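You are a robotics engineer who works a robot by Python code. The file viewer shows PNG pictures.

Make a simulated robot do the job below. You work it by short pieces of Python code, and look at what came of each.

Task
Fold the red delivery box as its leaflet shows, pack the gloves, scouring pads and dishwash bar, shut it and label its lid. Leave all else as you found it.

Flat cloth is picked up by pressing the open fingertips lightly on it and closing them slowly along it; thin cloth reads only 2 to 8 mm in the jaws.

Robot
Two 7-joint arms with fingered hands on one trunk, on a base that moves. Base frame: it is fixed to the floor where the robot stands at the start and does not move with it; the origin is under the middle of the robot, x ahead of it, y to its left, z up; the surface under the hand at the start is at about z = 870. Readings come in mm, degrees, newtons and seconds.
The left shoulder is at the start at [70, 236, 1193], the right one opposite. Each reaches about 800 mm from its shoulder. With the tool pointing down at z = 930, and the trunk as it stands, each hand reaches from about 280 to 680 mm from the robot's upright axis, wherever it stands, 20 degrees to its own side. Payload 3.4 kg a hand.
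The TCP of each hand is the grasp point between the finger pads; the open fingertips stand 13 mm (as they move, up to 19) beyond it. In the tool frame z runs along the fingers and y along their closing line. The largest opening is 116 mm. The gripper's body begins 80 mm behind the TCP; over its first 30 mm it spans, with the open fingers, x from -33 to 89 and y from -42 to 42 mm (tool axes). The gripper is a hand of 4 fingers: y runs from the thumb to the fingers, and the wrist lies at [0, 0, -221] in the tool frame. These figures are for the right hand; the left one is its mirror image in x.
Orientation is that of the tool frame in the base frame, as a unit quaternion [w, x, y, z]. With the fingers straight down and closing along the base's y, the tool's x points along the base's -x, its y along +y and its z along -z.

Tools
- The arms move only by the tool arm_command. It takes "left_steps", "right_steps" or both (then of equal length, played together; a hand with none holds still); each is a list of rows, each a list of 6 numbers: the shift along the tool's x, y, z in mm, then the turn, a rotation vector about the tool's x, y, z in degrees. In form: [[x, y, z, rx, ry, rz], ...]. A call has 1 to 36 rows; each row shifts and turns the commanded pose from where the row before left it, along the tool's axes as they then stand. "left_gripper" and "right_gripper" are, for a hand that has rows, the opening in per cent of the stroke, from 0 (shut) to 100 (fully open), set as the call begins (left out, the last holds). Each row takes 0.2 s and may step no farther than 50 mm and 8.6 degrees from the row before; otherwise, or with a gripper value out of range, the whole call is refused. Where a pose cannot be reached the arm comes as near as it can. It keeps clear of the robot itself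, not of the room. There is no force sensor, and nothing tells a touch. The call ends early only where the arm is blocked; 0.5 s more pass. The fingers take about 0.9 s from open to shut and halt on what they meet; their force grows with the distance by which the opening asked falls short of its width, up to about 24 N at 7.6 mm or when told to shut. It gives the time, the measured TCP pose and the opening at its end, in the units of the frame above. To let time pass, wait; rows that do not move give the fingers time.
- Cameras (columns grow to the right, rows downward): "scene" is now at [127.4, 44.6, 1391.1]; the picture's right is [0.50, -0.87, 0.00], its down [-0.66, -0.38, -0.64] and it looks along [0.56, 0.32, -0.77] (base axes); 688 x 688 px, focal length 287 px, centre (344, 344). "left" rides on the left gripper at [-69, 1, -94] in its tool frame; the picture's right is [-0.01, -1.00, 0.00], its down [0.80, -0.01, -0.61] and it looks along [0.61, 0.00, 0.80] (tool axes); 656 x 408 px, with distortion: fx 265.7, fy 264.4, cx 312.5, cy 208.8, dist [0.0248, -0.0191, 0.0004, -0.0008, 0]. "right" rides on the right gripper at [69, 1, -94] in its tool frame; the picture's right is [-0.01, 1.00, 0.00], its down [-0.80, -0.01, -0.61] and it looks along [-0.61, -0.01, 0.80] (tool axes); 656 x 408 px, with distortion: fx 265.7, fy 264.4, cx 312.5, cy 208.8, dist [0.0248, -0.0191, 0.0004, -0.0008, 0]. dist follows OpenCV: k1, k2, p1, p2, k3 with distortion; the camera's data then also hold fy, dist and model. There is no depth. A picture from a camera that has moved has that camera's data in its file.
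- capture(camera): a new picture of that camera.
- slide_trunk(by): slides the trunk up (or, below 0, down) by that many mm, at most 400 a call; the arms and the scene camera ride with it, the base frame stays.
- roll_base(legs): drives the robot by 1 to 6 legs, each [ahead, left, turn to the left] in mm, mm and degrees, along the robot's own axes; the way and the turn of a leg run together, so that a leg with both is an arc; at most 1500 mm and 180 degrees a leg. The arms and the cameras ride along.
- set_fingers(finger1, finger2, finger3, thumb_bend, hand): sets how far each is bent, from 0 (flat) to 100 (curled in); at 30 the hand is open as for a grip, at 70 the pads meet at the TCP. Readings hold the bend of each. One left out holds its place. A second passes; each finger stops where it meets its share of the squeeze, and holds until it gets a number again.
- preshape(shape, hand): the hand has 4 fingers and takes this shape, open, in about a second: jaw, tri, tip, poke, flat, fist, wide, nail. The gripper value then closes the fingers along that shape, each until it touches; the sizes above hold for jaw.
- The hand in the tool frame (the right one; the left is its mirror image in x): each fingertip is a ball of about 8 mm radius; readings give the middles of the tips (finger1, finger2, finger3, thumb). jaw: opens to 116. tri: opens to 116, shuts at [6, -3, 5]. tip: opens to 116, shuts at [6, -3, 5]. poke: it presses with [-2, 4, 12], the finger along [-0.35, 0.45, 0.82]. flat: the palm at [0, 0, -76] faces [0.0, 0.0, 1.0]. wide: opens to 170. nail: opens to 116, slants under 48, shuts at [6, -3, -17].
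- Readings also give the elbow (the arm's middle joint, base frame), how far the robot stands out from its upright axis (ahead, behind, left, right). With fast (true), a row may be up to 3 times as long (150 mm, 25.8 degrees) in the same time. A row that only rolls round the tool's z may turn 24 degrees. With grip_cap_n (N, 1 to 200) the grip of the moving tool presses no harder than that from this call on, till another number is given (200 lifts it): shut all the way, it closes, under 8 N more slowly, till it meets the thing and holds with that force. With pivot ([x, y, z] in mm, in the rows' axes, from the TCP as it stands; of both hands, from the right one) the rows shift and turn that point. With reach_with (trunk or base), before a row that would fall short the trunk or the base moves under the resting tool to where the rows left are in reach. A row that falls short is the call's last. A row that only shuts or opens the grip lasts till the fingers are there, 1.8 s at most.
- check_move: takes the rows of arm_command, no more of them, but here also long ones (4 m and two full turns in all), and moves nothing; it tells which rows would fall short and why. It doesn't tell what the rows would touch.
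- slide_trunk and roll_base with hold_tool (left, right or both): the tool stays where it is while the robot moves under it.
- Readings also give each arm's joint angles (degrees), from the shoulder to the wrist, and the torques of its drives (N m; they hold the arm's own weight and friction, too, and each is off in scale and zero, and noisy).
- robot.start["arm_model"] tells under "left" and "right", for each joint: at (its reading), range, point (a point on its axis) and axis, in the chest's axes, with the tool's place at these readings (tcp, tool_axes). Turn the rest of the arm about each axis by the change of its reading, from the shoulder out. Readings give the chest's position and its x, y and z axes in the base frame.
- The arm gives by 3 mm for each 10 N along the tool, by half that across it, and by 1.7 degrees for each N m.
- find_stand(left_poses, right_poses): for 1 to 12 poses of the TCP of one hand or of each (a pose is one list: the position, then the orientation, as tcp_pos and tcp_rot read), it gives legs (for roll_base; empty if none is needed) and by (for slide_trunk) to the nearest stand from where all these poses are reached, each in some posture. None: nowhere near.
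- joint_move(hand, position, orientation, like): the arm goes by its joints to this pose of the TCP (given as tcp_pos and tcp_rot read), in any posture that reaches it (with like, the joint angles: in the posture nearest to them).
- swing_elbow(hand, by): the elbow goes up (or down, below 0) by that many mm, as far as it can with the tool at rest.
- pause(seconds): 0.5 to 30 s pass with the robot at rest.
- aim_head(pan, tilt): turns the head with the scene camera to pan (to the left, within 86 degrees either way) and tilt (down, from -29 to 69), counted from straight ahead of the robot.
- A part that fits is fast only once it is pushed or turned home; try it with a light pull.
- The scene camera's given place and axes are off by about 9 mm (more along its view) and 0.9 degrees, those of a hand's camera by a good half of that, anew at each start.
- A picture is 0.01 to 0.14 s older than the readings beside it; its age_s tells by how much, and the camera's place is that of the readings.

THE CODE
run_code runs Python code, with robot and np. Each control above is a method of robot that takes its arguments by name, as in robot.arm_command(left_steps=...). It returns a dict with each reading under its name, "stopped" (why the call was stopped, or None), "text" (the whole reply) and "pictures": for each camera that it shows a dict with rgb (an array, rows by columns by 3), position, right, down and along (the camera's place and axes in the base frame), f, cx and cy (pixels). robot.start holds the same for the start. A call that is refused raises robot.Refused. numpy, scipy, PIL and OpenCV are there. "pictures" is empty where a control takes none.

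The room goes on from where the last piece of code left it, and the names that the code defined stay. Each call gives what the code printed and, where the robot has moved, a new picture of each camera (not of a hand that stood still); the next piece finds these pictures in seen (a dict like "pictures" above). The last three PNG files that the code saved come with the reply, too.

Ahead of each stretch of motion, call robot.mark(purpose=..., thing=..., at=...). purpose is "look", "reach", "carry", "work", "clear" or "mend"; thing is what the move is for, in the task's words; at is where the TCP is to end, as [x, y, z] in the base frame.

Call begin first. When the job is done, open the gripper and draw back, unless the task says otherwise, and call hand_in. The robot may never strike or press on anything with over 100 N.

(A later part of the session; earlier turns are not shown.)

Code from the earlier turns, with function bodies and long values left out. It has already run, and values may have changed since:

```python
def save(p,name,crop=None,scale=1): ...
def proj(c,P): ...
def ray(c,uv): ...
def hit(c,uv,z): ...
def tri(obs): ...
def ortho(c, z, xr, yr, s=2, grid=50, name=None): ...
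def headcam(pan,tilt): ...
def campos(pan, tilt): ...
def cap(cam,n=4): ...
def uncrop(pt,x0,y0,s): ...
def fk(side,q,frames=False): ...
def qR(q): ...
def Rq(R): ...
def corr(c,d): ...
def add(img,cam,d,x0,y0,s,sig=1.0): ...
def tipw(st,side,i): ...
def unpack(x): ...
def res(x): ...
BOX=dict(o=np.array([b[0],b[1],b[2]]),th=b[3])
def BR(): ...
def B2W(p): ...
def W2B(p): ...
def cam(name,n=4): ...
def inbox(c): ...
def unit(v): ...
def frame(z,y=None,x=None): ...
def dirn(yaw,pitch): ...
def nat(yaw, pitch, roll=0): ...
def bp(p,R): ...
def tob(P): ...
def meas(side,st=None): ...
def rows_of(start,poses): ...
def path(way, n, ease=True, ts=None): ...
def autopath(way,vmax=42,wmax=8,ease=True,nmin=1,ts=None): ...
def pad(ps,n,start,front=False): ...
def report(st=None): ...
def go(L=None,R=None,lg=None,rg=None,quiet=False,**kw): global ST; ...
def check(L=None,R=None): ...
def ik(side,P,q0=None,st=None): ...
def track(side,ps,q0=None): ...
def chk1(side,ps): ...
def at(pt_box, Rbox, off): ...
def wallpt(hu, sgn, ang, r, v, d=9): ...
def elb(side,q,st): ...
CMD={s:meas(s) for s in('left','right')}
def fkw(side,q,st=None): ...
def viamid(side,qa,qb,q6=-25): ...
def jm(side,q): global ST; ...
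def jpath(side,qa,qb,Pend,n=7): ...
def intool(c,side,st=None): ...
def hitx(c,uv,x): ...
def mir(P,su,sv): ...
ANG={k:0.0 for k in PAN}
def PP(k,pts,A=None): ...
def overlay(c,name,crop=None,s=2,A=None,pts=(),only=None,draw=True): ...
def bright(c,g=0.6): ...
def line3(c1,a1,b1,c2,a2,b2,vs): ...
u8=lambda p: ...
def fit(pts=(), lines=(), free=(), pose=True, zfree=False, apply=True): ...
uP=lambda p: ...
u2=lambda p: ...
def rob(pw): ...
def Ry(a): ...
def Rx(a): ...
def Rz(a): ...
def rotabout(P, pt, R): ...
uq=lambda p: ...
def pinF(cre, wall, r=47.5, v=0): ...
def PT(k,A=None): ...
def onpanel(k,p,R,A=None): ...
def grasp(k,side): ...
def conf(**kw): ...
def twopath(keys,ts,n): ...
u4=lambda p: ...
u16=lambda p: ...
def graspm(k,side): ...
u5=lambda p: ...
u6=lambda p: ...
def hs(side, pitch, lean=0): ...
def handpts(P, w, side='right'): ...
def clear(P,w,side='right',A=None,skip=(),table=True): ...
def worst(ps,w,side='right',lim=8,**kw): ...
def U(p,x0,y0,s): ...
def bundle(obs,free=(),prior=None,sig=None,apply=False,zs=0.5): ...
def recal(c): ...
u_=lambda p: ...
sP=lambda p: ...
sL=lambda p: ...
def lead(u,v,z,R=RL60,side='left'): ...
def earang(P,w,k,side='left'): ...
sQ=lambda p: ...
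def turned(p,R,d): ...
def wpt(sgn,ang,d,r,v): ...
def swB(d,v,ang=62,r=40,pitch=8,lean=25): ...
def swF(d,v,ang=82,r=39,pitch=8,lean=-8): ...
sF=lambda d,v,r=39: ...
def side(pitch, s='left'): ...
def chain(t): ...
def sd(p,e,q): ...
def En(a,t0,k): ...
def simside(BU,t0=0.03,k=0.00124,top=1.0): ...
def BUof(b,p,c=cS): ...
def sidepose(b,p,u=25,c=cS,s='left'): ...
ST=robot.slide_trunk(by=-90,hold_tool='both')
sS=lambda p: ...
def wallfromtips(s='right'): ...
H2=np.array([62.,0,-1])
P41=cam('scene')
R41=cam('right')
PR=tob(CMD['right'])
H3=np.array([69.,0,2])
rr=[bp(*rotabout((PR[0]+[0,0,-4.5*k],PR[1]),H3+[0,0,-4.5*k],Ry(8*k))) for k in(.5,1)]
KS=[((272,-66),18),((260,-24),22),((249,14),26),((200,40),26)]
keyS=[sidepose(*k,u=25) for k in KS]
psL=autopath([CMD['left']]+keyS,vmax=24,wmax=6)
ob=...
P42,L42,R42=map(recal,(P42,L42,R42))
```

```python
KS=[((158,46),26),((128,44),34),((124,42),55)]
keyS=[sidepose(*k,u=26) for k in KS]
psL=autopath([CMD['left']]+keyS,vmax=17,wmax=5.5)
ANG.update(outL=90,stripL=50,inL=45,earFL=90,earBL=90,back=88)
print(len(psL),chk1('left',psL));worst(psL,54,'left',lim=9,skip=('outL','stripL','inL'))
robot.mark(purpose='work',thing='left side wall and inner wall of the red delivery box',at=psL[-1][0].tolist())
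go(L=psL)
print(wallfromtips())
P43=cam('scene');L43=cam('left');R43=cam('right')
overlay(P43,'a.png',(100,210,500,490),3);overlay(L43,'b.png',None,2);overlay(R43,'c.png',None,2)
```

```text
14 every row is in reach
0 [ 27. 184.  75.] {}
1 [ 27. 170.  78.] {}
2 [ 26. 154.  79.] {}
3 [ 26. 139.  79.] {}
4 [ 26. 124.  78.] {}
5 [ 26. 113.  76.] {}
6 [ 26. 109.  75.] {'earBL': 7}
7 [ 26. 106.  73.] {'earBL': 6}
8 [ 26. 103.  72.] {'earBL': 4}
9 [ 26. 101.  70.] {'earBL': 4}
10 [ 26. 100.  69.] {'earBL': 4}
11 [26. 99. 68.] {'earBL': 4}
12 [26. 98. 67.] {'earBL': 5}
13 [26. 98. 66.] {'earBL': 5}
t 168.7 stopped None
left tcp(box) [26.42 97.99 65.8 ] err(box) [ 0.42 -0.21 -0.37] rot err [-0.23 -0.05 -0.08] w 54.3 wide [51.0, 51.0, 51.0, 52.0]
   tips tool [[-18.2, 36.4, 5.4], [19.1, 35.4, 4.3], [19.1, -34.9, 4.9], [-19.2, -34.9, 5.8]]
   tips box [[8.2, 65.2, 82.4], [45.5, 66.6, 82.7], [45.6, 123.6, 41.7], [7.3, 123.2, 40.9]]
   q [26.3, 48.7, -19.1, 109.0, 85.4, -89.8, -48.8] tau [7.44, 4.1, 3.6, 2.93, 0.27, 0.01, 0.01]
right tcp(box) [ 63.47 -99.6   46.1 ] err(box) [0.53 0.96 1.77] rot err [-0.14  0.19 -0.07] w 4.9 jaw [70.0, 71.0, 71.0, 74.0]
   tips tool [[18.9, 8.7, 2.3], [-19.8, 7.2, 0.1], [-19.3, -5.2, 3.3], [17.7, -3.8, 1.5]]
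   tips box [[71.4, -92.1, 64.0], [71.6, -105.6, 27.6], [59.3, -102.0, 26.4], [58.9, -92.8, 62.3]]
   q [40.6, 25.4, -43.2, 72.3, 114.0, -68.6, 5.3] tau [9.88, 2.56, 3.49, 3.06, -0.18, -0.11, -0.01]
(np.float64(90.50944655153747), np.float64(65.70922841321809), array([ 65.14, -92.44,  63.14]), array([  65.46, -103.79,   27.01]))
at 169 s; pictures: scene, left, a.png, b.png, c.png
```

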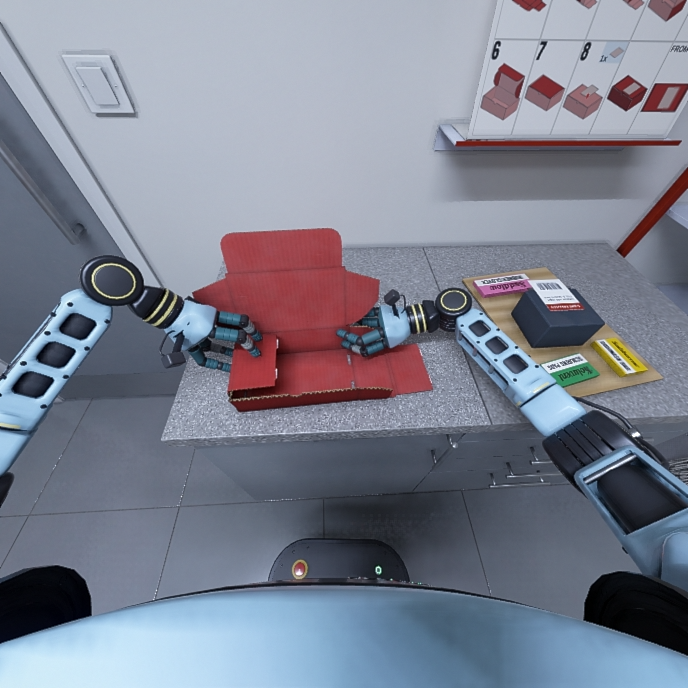

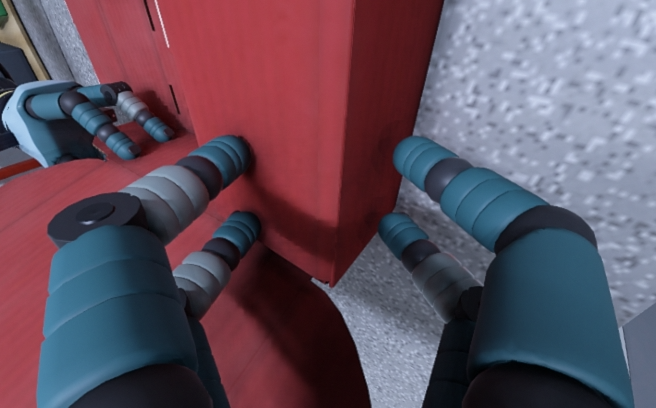

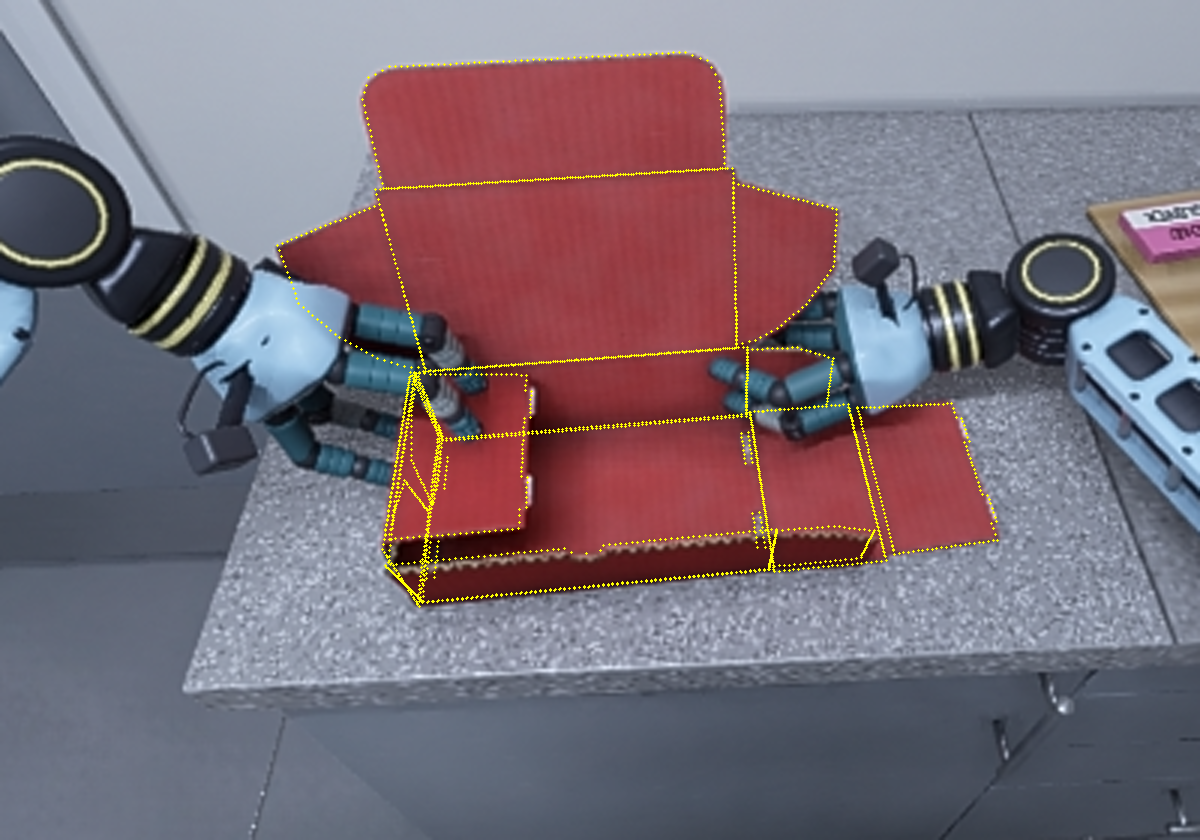

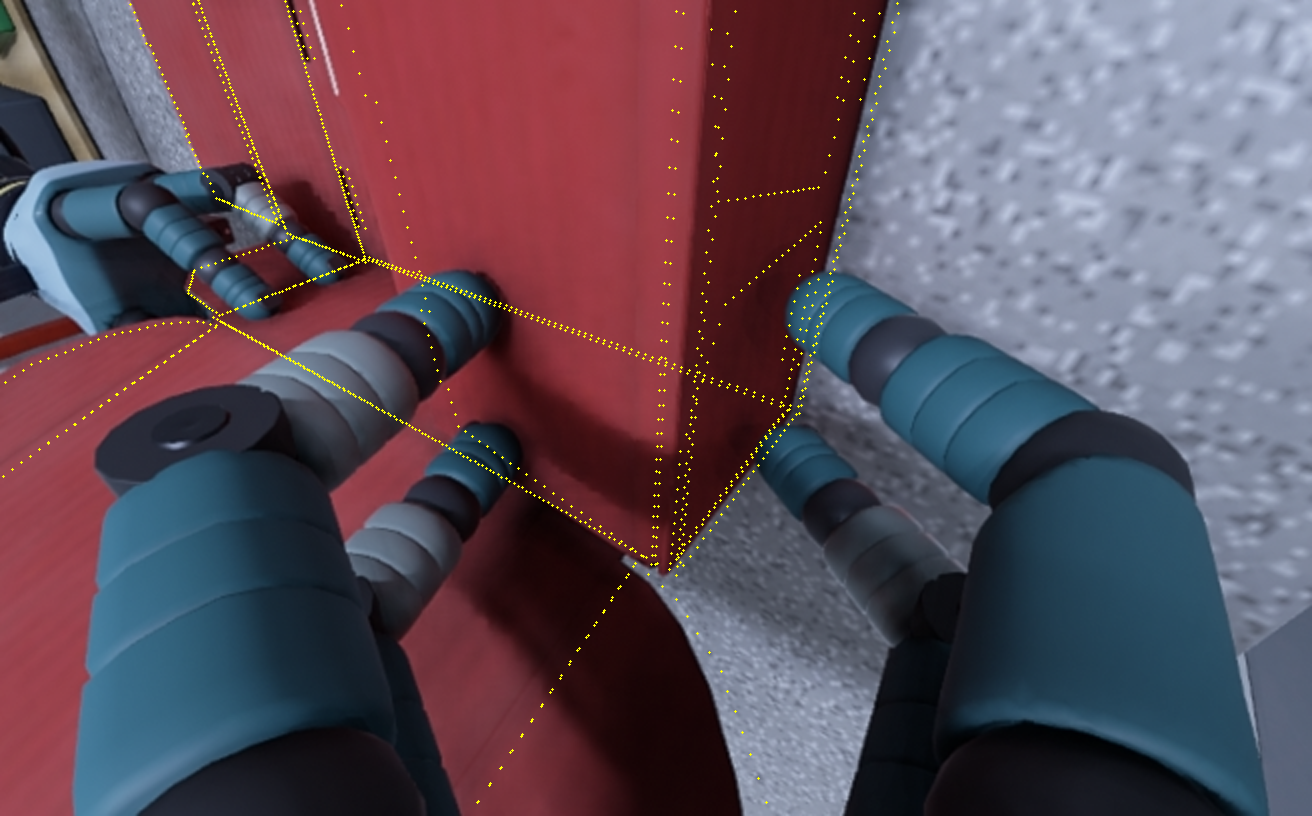

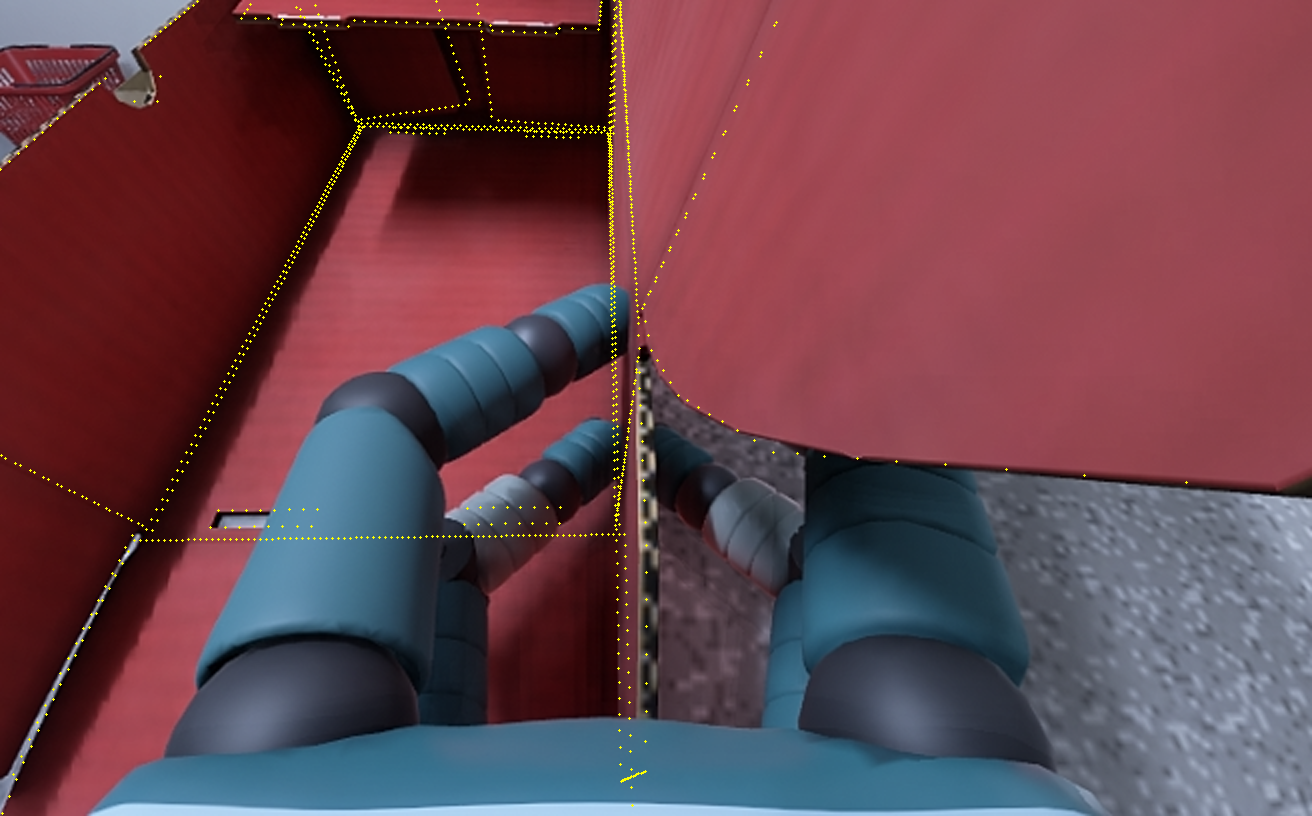

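```python
psL=[sidepose(b,p,u=26) for b,p in[((123.5,41),60),((123,40),66),((122.5,39),72)]]
robot.mark(purpose='work',thing='left inner wall of the red delivery box',at=sidepose((122,31),86,26,12)[0].tolist())
go(L=psL,quiet=True)
psL=[sidepose((122.5,36),78,26,25),sidepose((122,33),83,26,15),sidepose((121.5,31),86,26,12),sidepose((121.5,31),86,26,12),sidepose((121.5,31),86,26,12)]
go(L=psL,lg=0,grip_cap_n=12)
print(ST['text'][:120]);print(wallfromtips())
ANG.update(outL=90,stripL=90,inL=90)
P44=cam('scene');L44=cam('left');R44=cam('right')
overlay(P44,'a.png',(180,280,380,440),6);overlay(L44,'b.png',None,2,only=['outL','inL','stripL']);save(R44,'c.png',(120,0,340,110),6)
```

```text
t 171.6 stopped None
left tcp(box) [ 25.96 108.51  38.6 ] err(box) [-0.04 -1.37  1.78] rot err [-0.24 -0.14  0.  ] w 29.2 wide [46.0, 46.0, 66.0, 67.0]
   tips tool [[-18.7, 43.8, 3.5], [19.2, 42.1, 3.9], [18.9, -13.1, 5.0], [-19.6, -13.3, 4.9]]
   tips box [[7.3, 64.6, 38.3], [45.2, 66.2, 37.9], [44.9, 121.2, 32.7], [6.4, 121.4, 32.7]]
   q [47.5, 45.5, -45.8, 108.4, 67.9, -104.4, -35.0] tau [6.78, 4.04, 3.13, 0.55, -0.52, -0.81, -0.01]
right tcp(box) [  61.69 -100.72   45.6 ] err(box) [-1.25 -0.16  1.27] rot err [0.04 0.05 0.13] w 4.1 jaw [70.0, 71.0, 71.0, 73.0]
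   tips tool [[18.9, 8.7, 2.3], [-19.8, 7.2, 0.1], [-19.3, -5.2, 3.3], [19.3, -3.7, 2.8]]
   tips box [[69.5, -93.2, 63.5], [69.9, -106.6, 27.1], [57.6, -103.1, 25.9], [57.1, -92.3, 63.0]]
   q [40.6, 25.3, -43.2, 72.4, 114.0, -68.6, 5.4] tau [10.08, 3.52, 4.12, 2.75, -0.15, 0.0, 0.01]
clock: 171.6
left_tcp_pos: [592.8, 539.0, 908.8]
left_tcp_rot: [0.037, 0.997, -0.06, -0.001]
left_width: 29.2
left_shape
(np.float64(90.6394392147835), np.float64(64.0484459362093), array([ 63.33, -92.75,  63.25]), array([  63.74, -104.84,   26.5 ]))
at 172 s; pictures: scene, left, a.png, b.png, c.png
```

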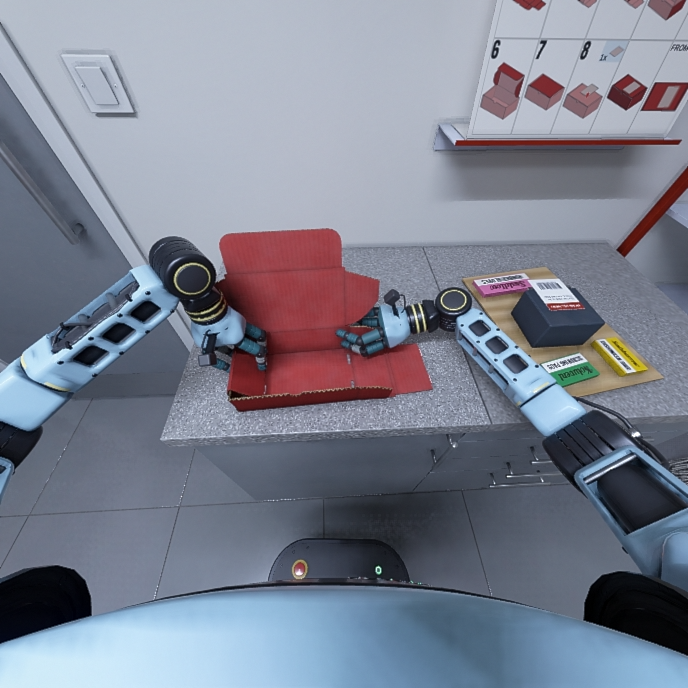

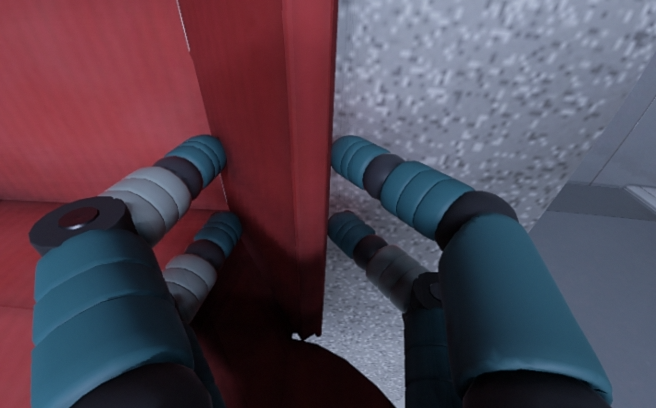

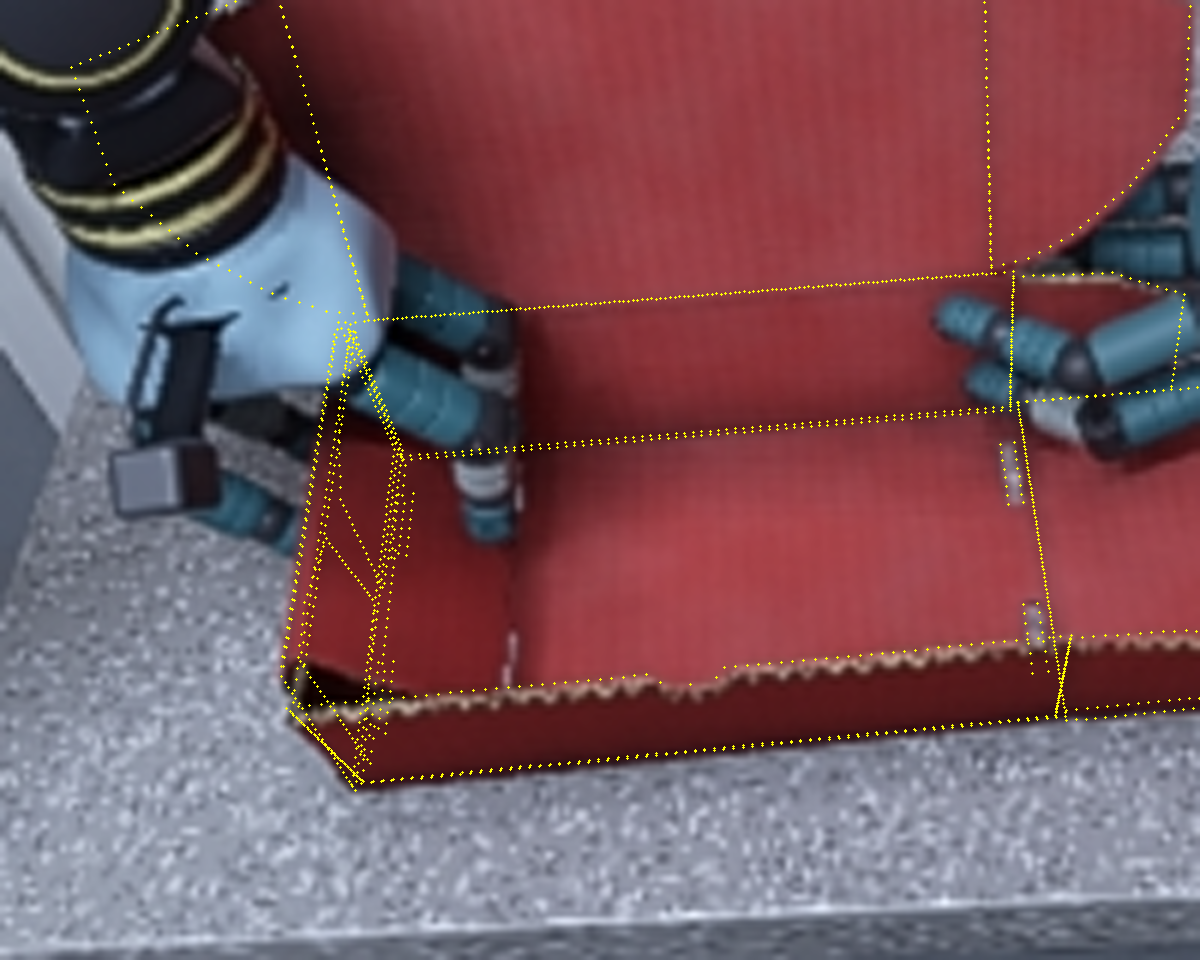

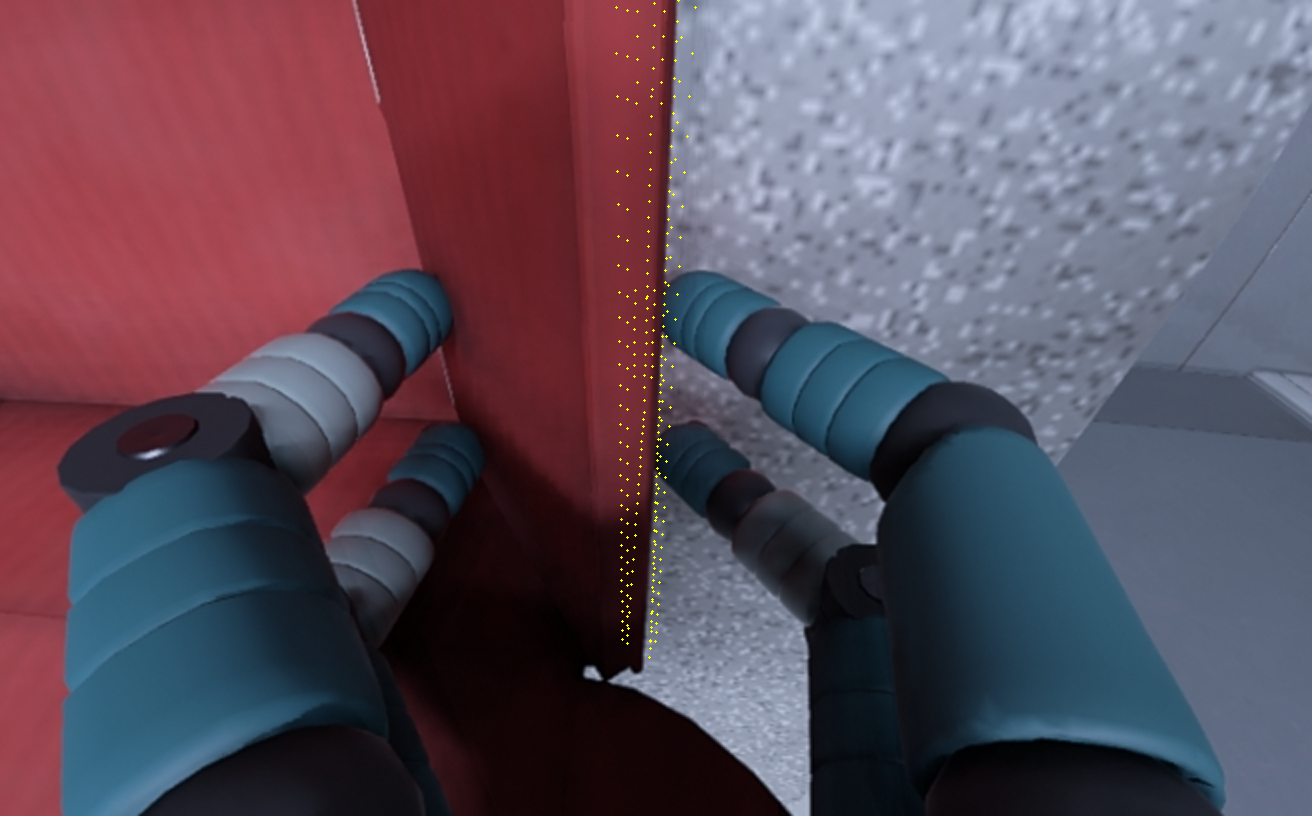

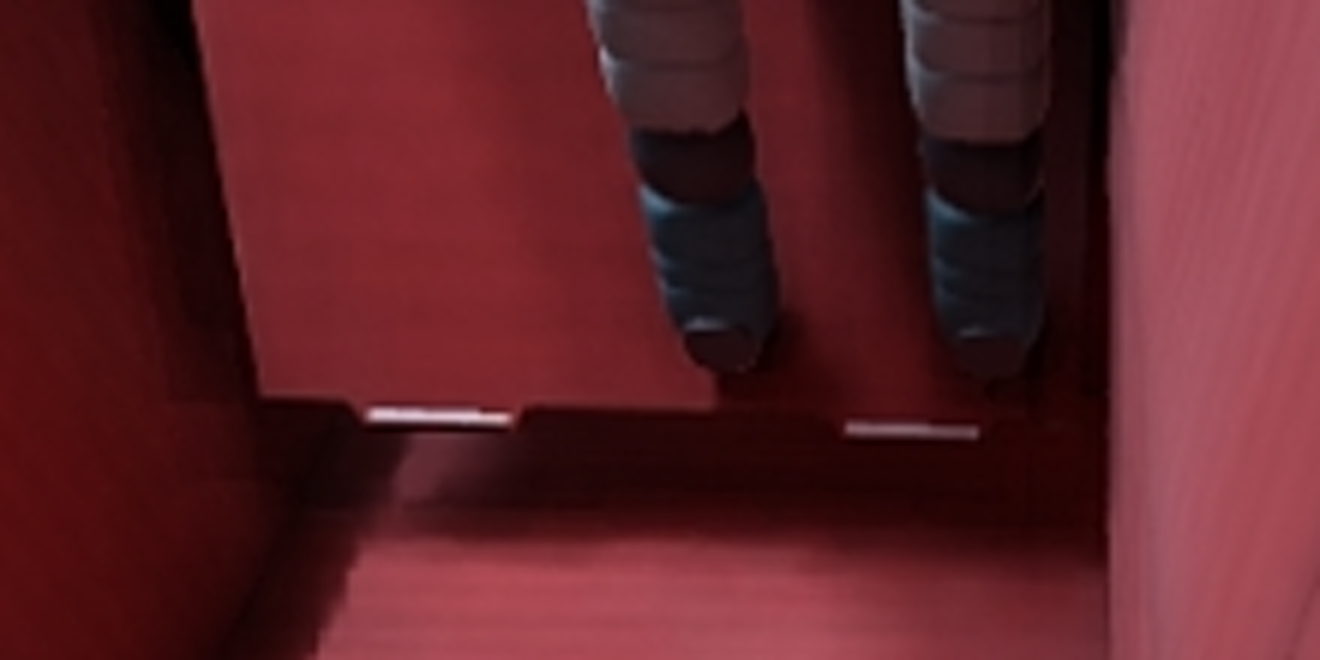

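```python
psL=[sidepose((123.5,28),86,26,12),sidepose((123.5,27),86,26,12),sidepose((122.5,27),86,26,12),sidepose((122,27),86,26,12),sidepose((122,27),86,26,12)]
go(L=psL,lg=0,grip_cap_n=200)
print(wallfromtips())
P45=cam('scene');L45=cam('left');R45=cam('right')
save(P45,'a.png',(180,280,380,440),6);overlay(L45,'b.png',None,2,only=['outL','inL','stripL']);save(R45,'c.png',(120,0,340,110),6)
```

```text
t 173.5 stopped None
left tcp(box) [ 26.15 110.24  36.4 ] err(box) [ 0.15 -0.14  3.58] rot err [-0.24 -0.14  0.  ] w 23.8 wide [48.0, 48.0, 71.0, 69.0]
   tips tool [[-19.3, 39.9, 4.3], [18.9, 40.6, 4.3], [18.3, -6.8, 2.6], [-19.0, -7.7, 2.8]]
   tips box [[6.9, 70.1, 35.0], [45.1, 69.4, 35.2], [44.5, 116.8, 33.3], [7.2, 117.7, 33.0]]
   q [47.2, 45.7, -45.9, 108.2, 67.7, -103.9, -35.4] tau [6.29, 2.02, 2.49, 0.55, -0.4, 0.18, 0.05]
right tcp(box) [  61.59 -100.73   45.7 ] err(box) [-1.35 -0.18  1.37] rot err [-0.02 -0.02  0.08] w 4.1 jaw [70.0, 71.0, 71.0, 73.0]
   tips tool [[18.9, 8.7, 2.3], [-19.8, 7.2, 0.1], [-19.3, -5.2, 3.3], [19.3, -3.7, 2.8]]
   tips box [[69.4, -93.2, 63.6], [69.8, -106.6, 27.2], [57.5, -103.1, 26.0], [57.0, -92.3, 63.1]]
   q [40.7, 25.3, -43.2, 72.2, 114.0, -68.6, 5.3] tau [10.32, 2.17, 3.8, 3.13, 0.02, -0.15, 0.06]
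(np.float64(90.69157528670642), np.float64(63.99479577540629), array([ 63.22, -92.75,  63.34]), array([  63.66, -104.88,   26.6 ]))
at 174 s; pictures: scene, a.png, b.png, c.png
```

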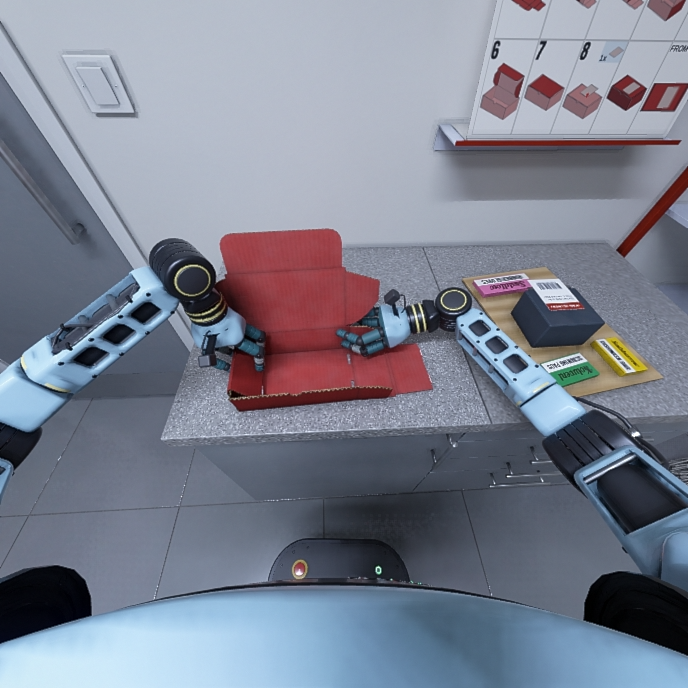

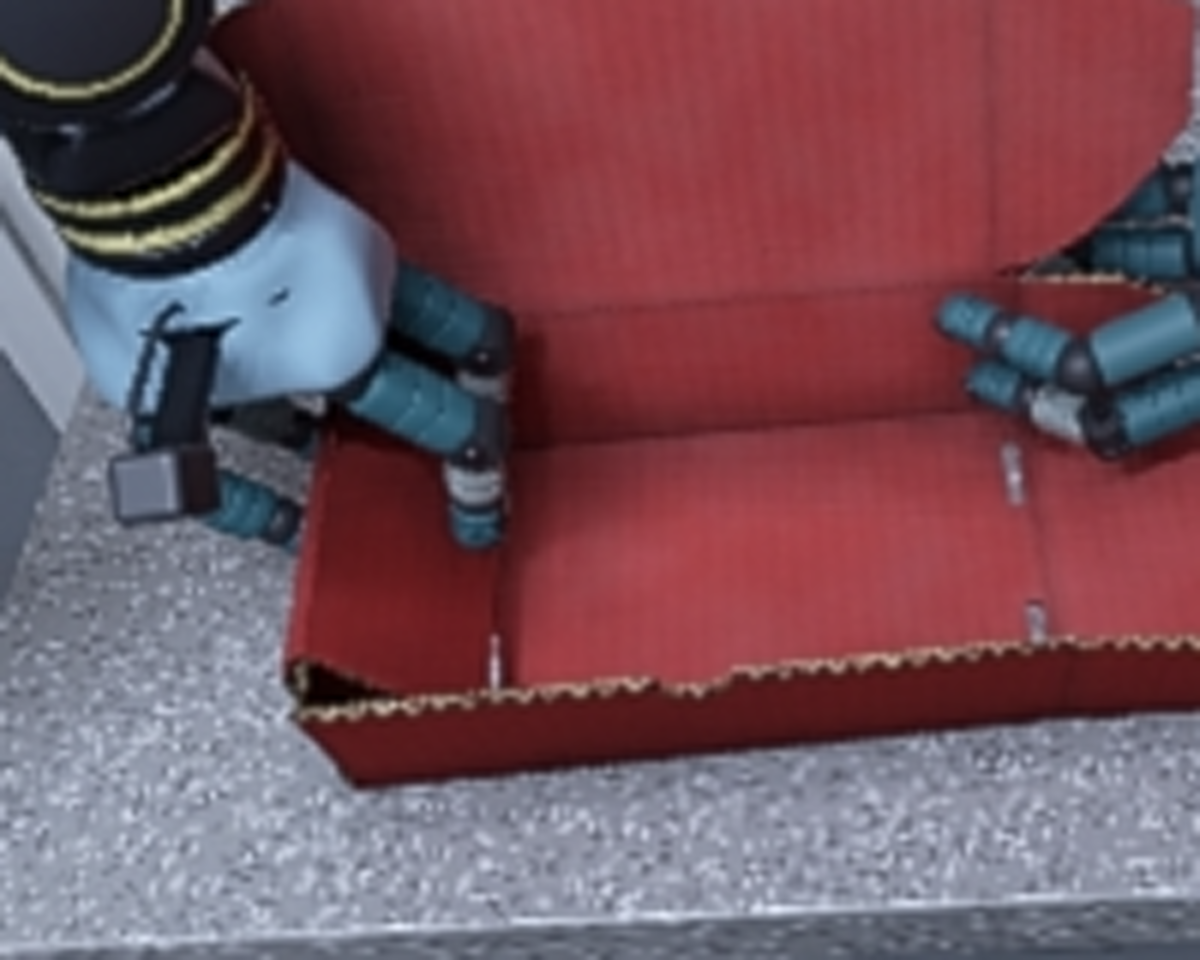

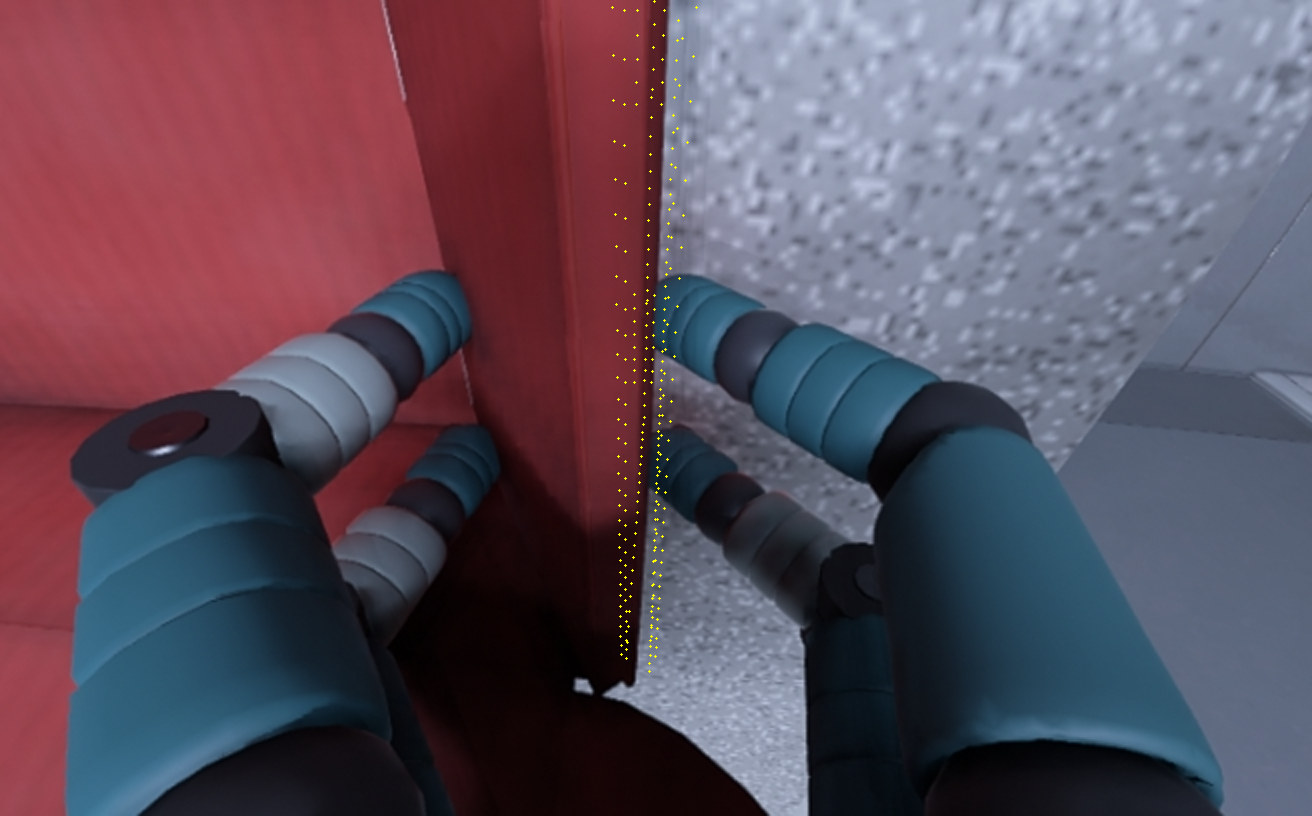

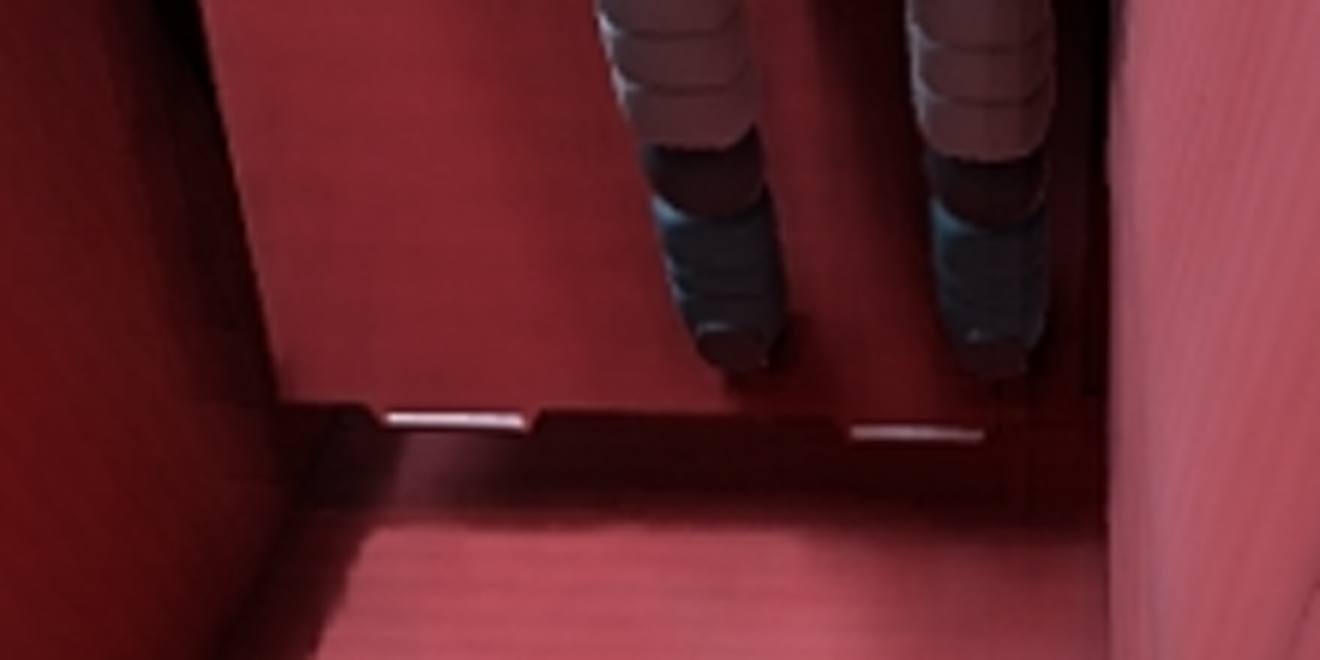

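```python
ST=robot.set_fingers(finger1=72,finger2=72,hand='left');report();print(ST['text'][-400:])
P46=cam('scene');L46=cam('left');R46=cam('right')
save(P46,'a.png',(180,280,380,440),6);overlay(L46,'b.png',None,2,only=['outL','inL','stripL']);save(R46,'c.png',(120,0,340,110),6)
```

```text
t 174.4 stopped None
left tcp(box) [ 26.07 110.94  36.9 ] err(box) [0.07 0.56 4.08] rot err [-0.59 -0.16  0.  ] w 32.8 fingers [46.0, 46.0, 72.0, 74.0]
   tips tool [[-19.1, 42.4, 4.7], [19.2, 42.7, 5.0], [19.2, -5.0, 2.6], [-19.3, -4.9, 3.0]]
   tips box [[7.0, 68.3, 35.6], [45.3, 68.0, 35.4], [45.3, 115.7, 34.0], [6.8, 115.6, 33.5]]
   q [47.0, 46.0, -45.7, 108.2, 67.9, -103.7, -35.6] tau [6.23, 0.42, 2.42, 1.48, 0.2, 1.07, 0.03]
right tcp(box) [  61.59 -100.73   45.7 ] err(box) [-1.35 -0.18  1.37] rot err [-0.02  0.08 -0.05] w 4.1 jaw [70.0, 71.0, 71.0, 73.0]
   tips tool [[18.9, 8.7, 2.3], [-19.8, 7.2, 0.1], [-19.3, -5.2, 3.3], [19.3, -3.7, 2.8]]
   tips box [[69.5, -93.2, 63.6], [69.7, -106.7, 27.2], [57.5, -103.1, 26.0], [57.1, -92.3, 63.1]]
   q [40.7, 25.4, -43.1, 72.1, 114.0, -68.7, 5.2] tau [10.37, 1.27, 3.44, 3.58, 0.16, -0.12, 0.01]
0, -68.7, 5.2]
right_joint torques: [10.37, 1.27, 3.44, 3.58, 0.16, -0.12, 0.01]
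right_elbow: [265.9, 64.9, 994.8]
trunk travel left (down, up): [-680.0, 260.0]
robot x, y, heading: [102.5, 450.0, -13.4]
stands out: [576.0, 263.0, 496.0, 411.0]
chest position: [102.9, 451.4, 1172.3]
chest axes: [[0.9717, -0.236, -0.0006], [0.236, 0.9717, -0.0009], [0.0008, 0.0007, 1.0]]
head pan, tilt: [0.1, 52.1]
at 174 s; pictures: scene, left, a.png, b.png, c.png
```

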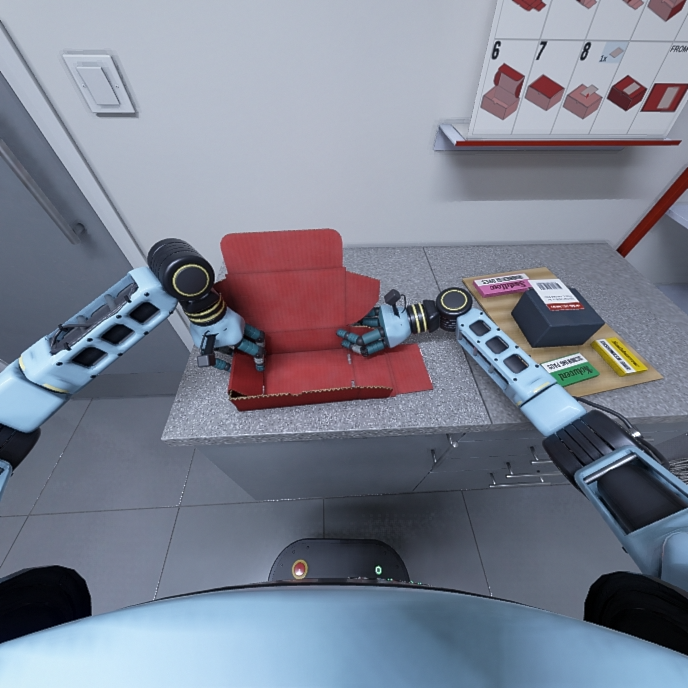

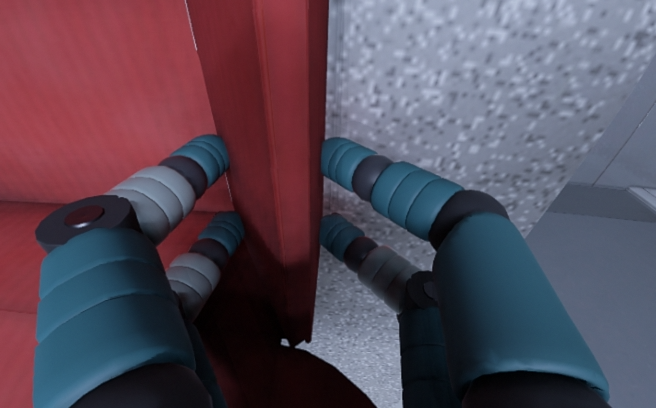

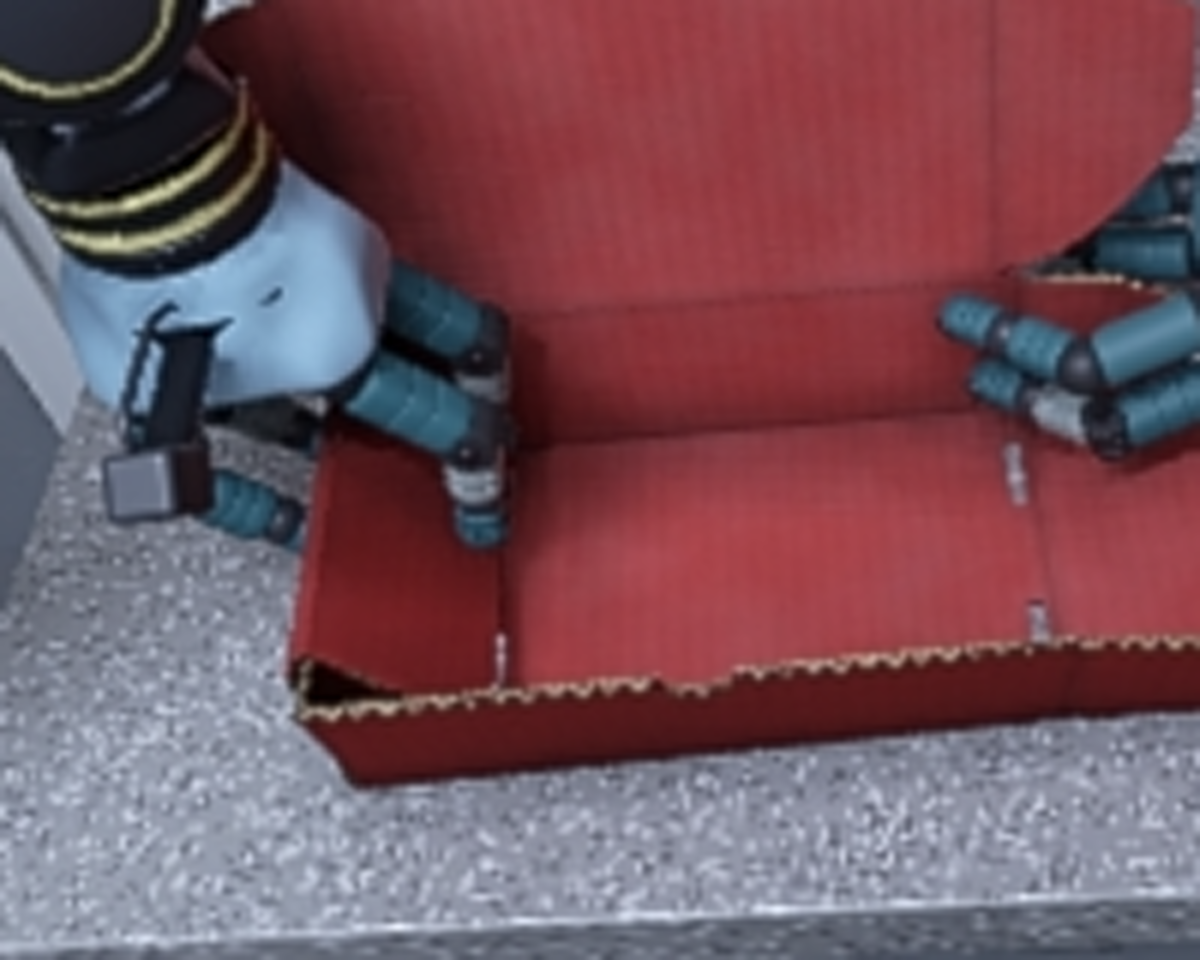

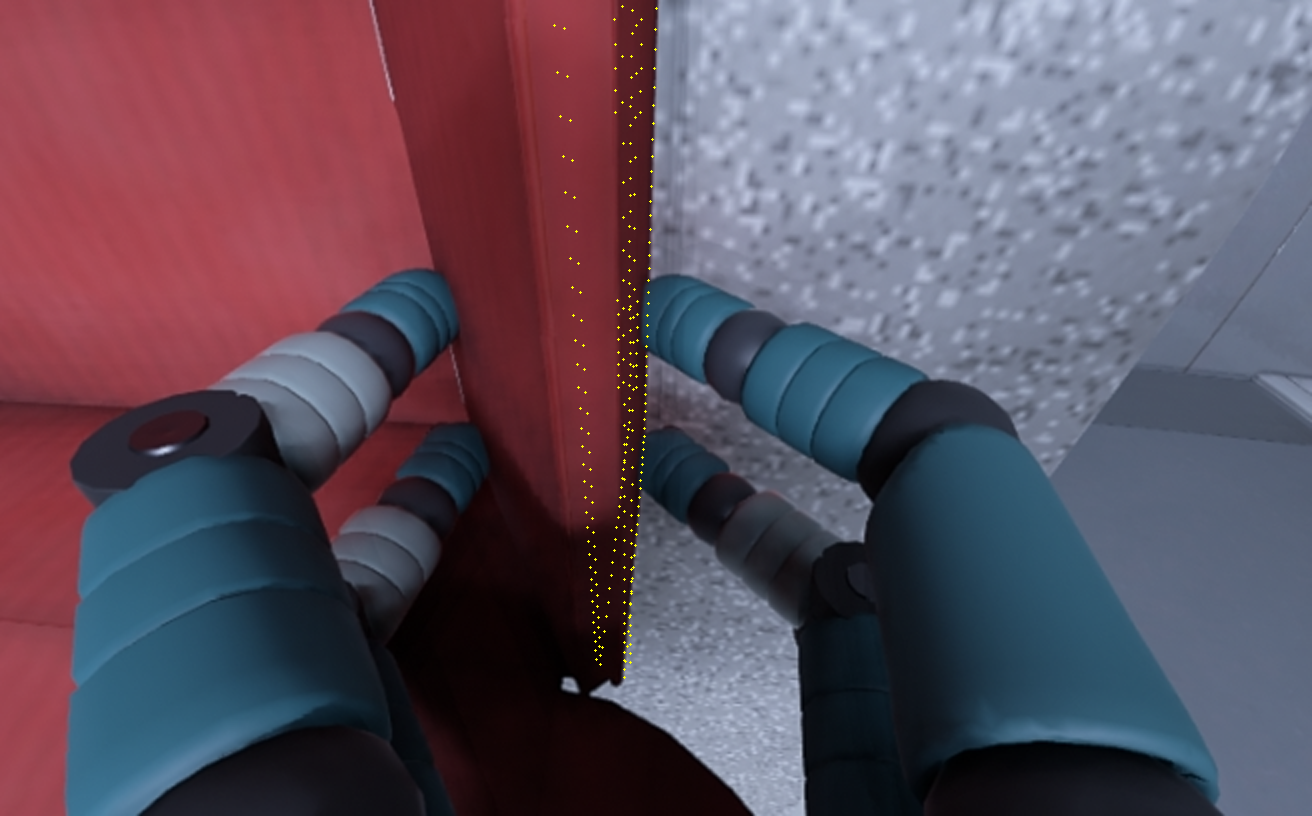

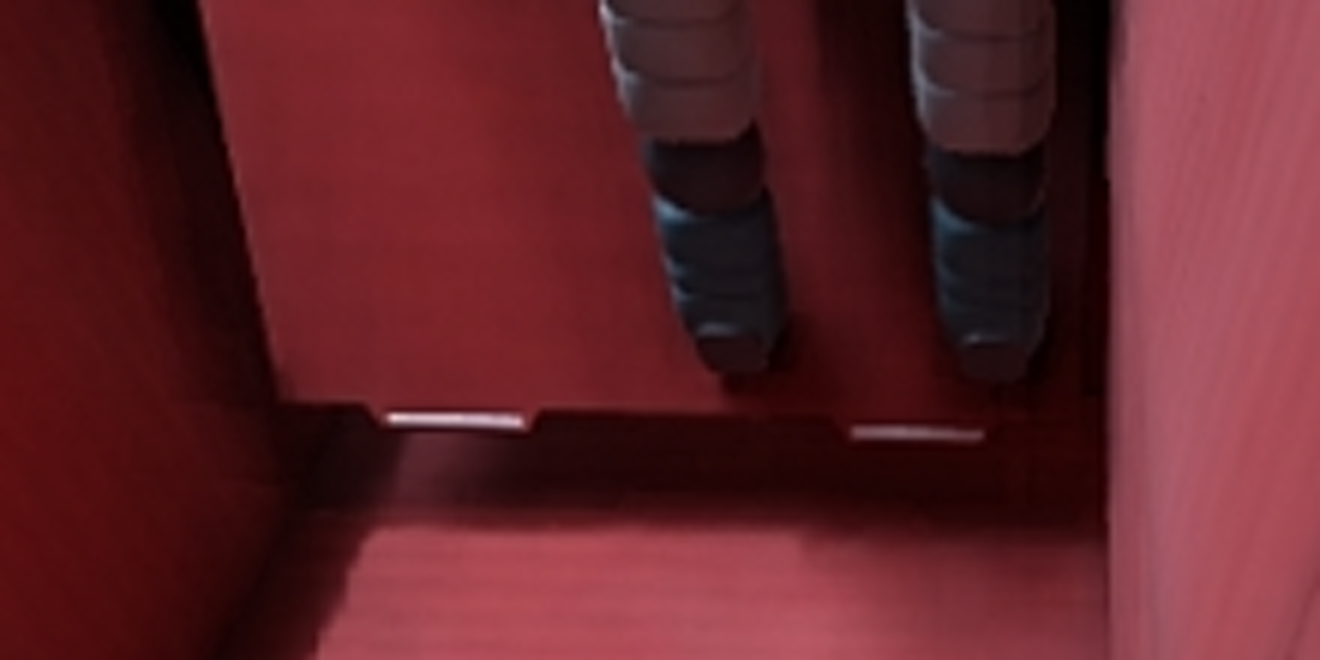

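```python
R47=cam('right',12);L47=cam('left',12);P47=cam('scene',12)
def gam(c,g=0.45,k=1.0): return np.clip(255*(k*np.asarray(c['rgb'],float)/255)**g,0,255)
def redch(c,k=3.0): 
    a=np.asarray(c['rgb'],float)[...,0];a=np.clip(255*(k*a/255)**0.7,0,255);return np.dstack([a,a,a])
save(redch(R47,2.2),'a.png',(120,0,340,110),6);save(redch(L47,2.5),'b.png',(160,150,400,408),4);save(gam(P47,0.6,1.3),'c.png',(215,360,285,420),16)
```

```text
at 174 s; pictures: a.png, b.png, c.png
```

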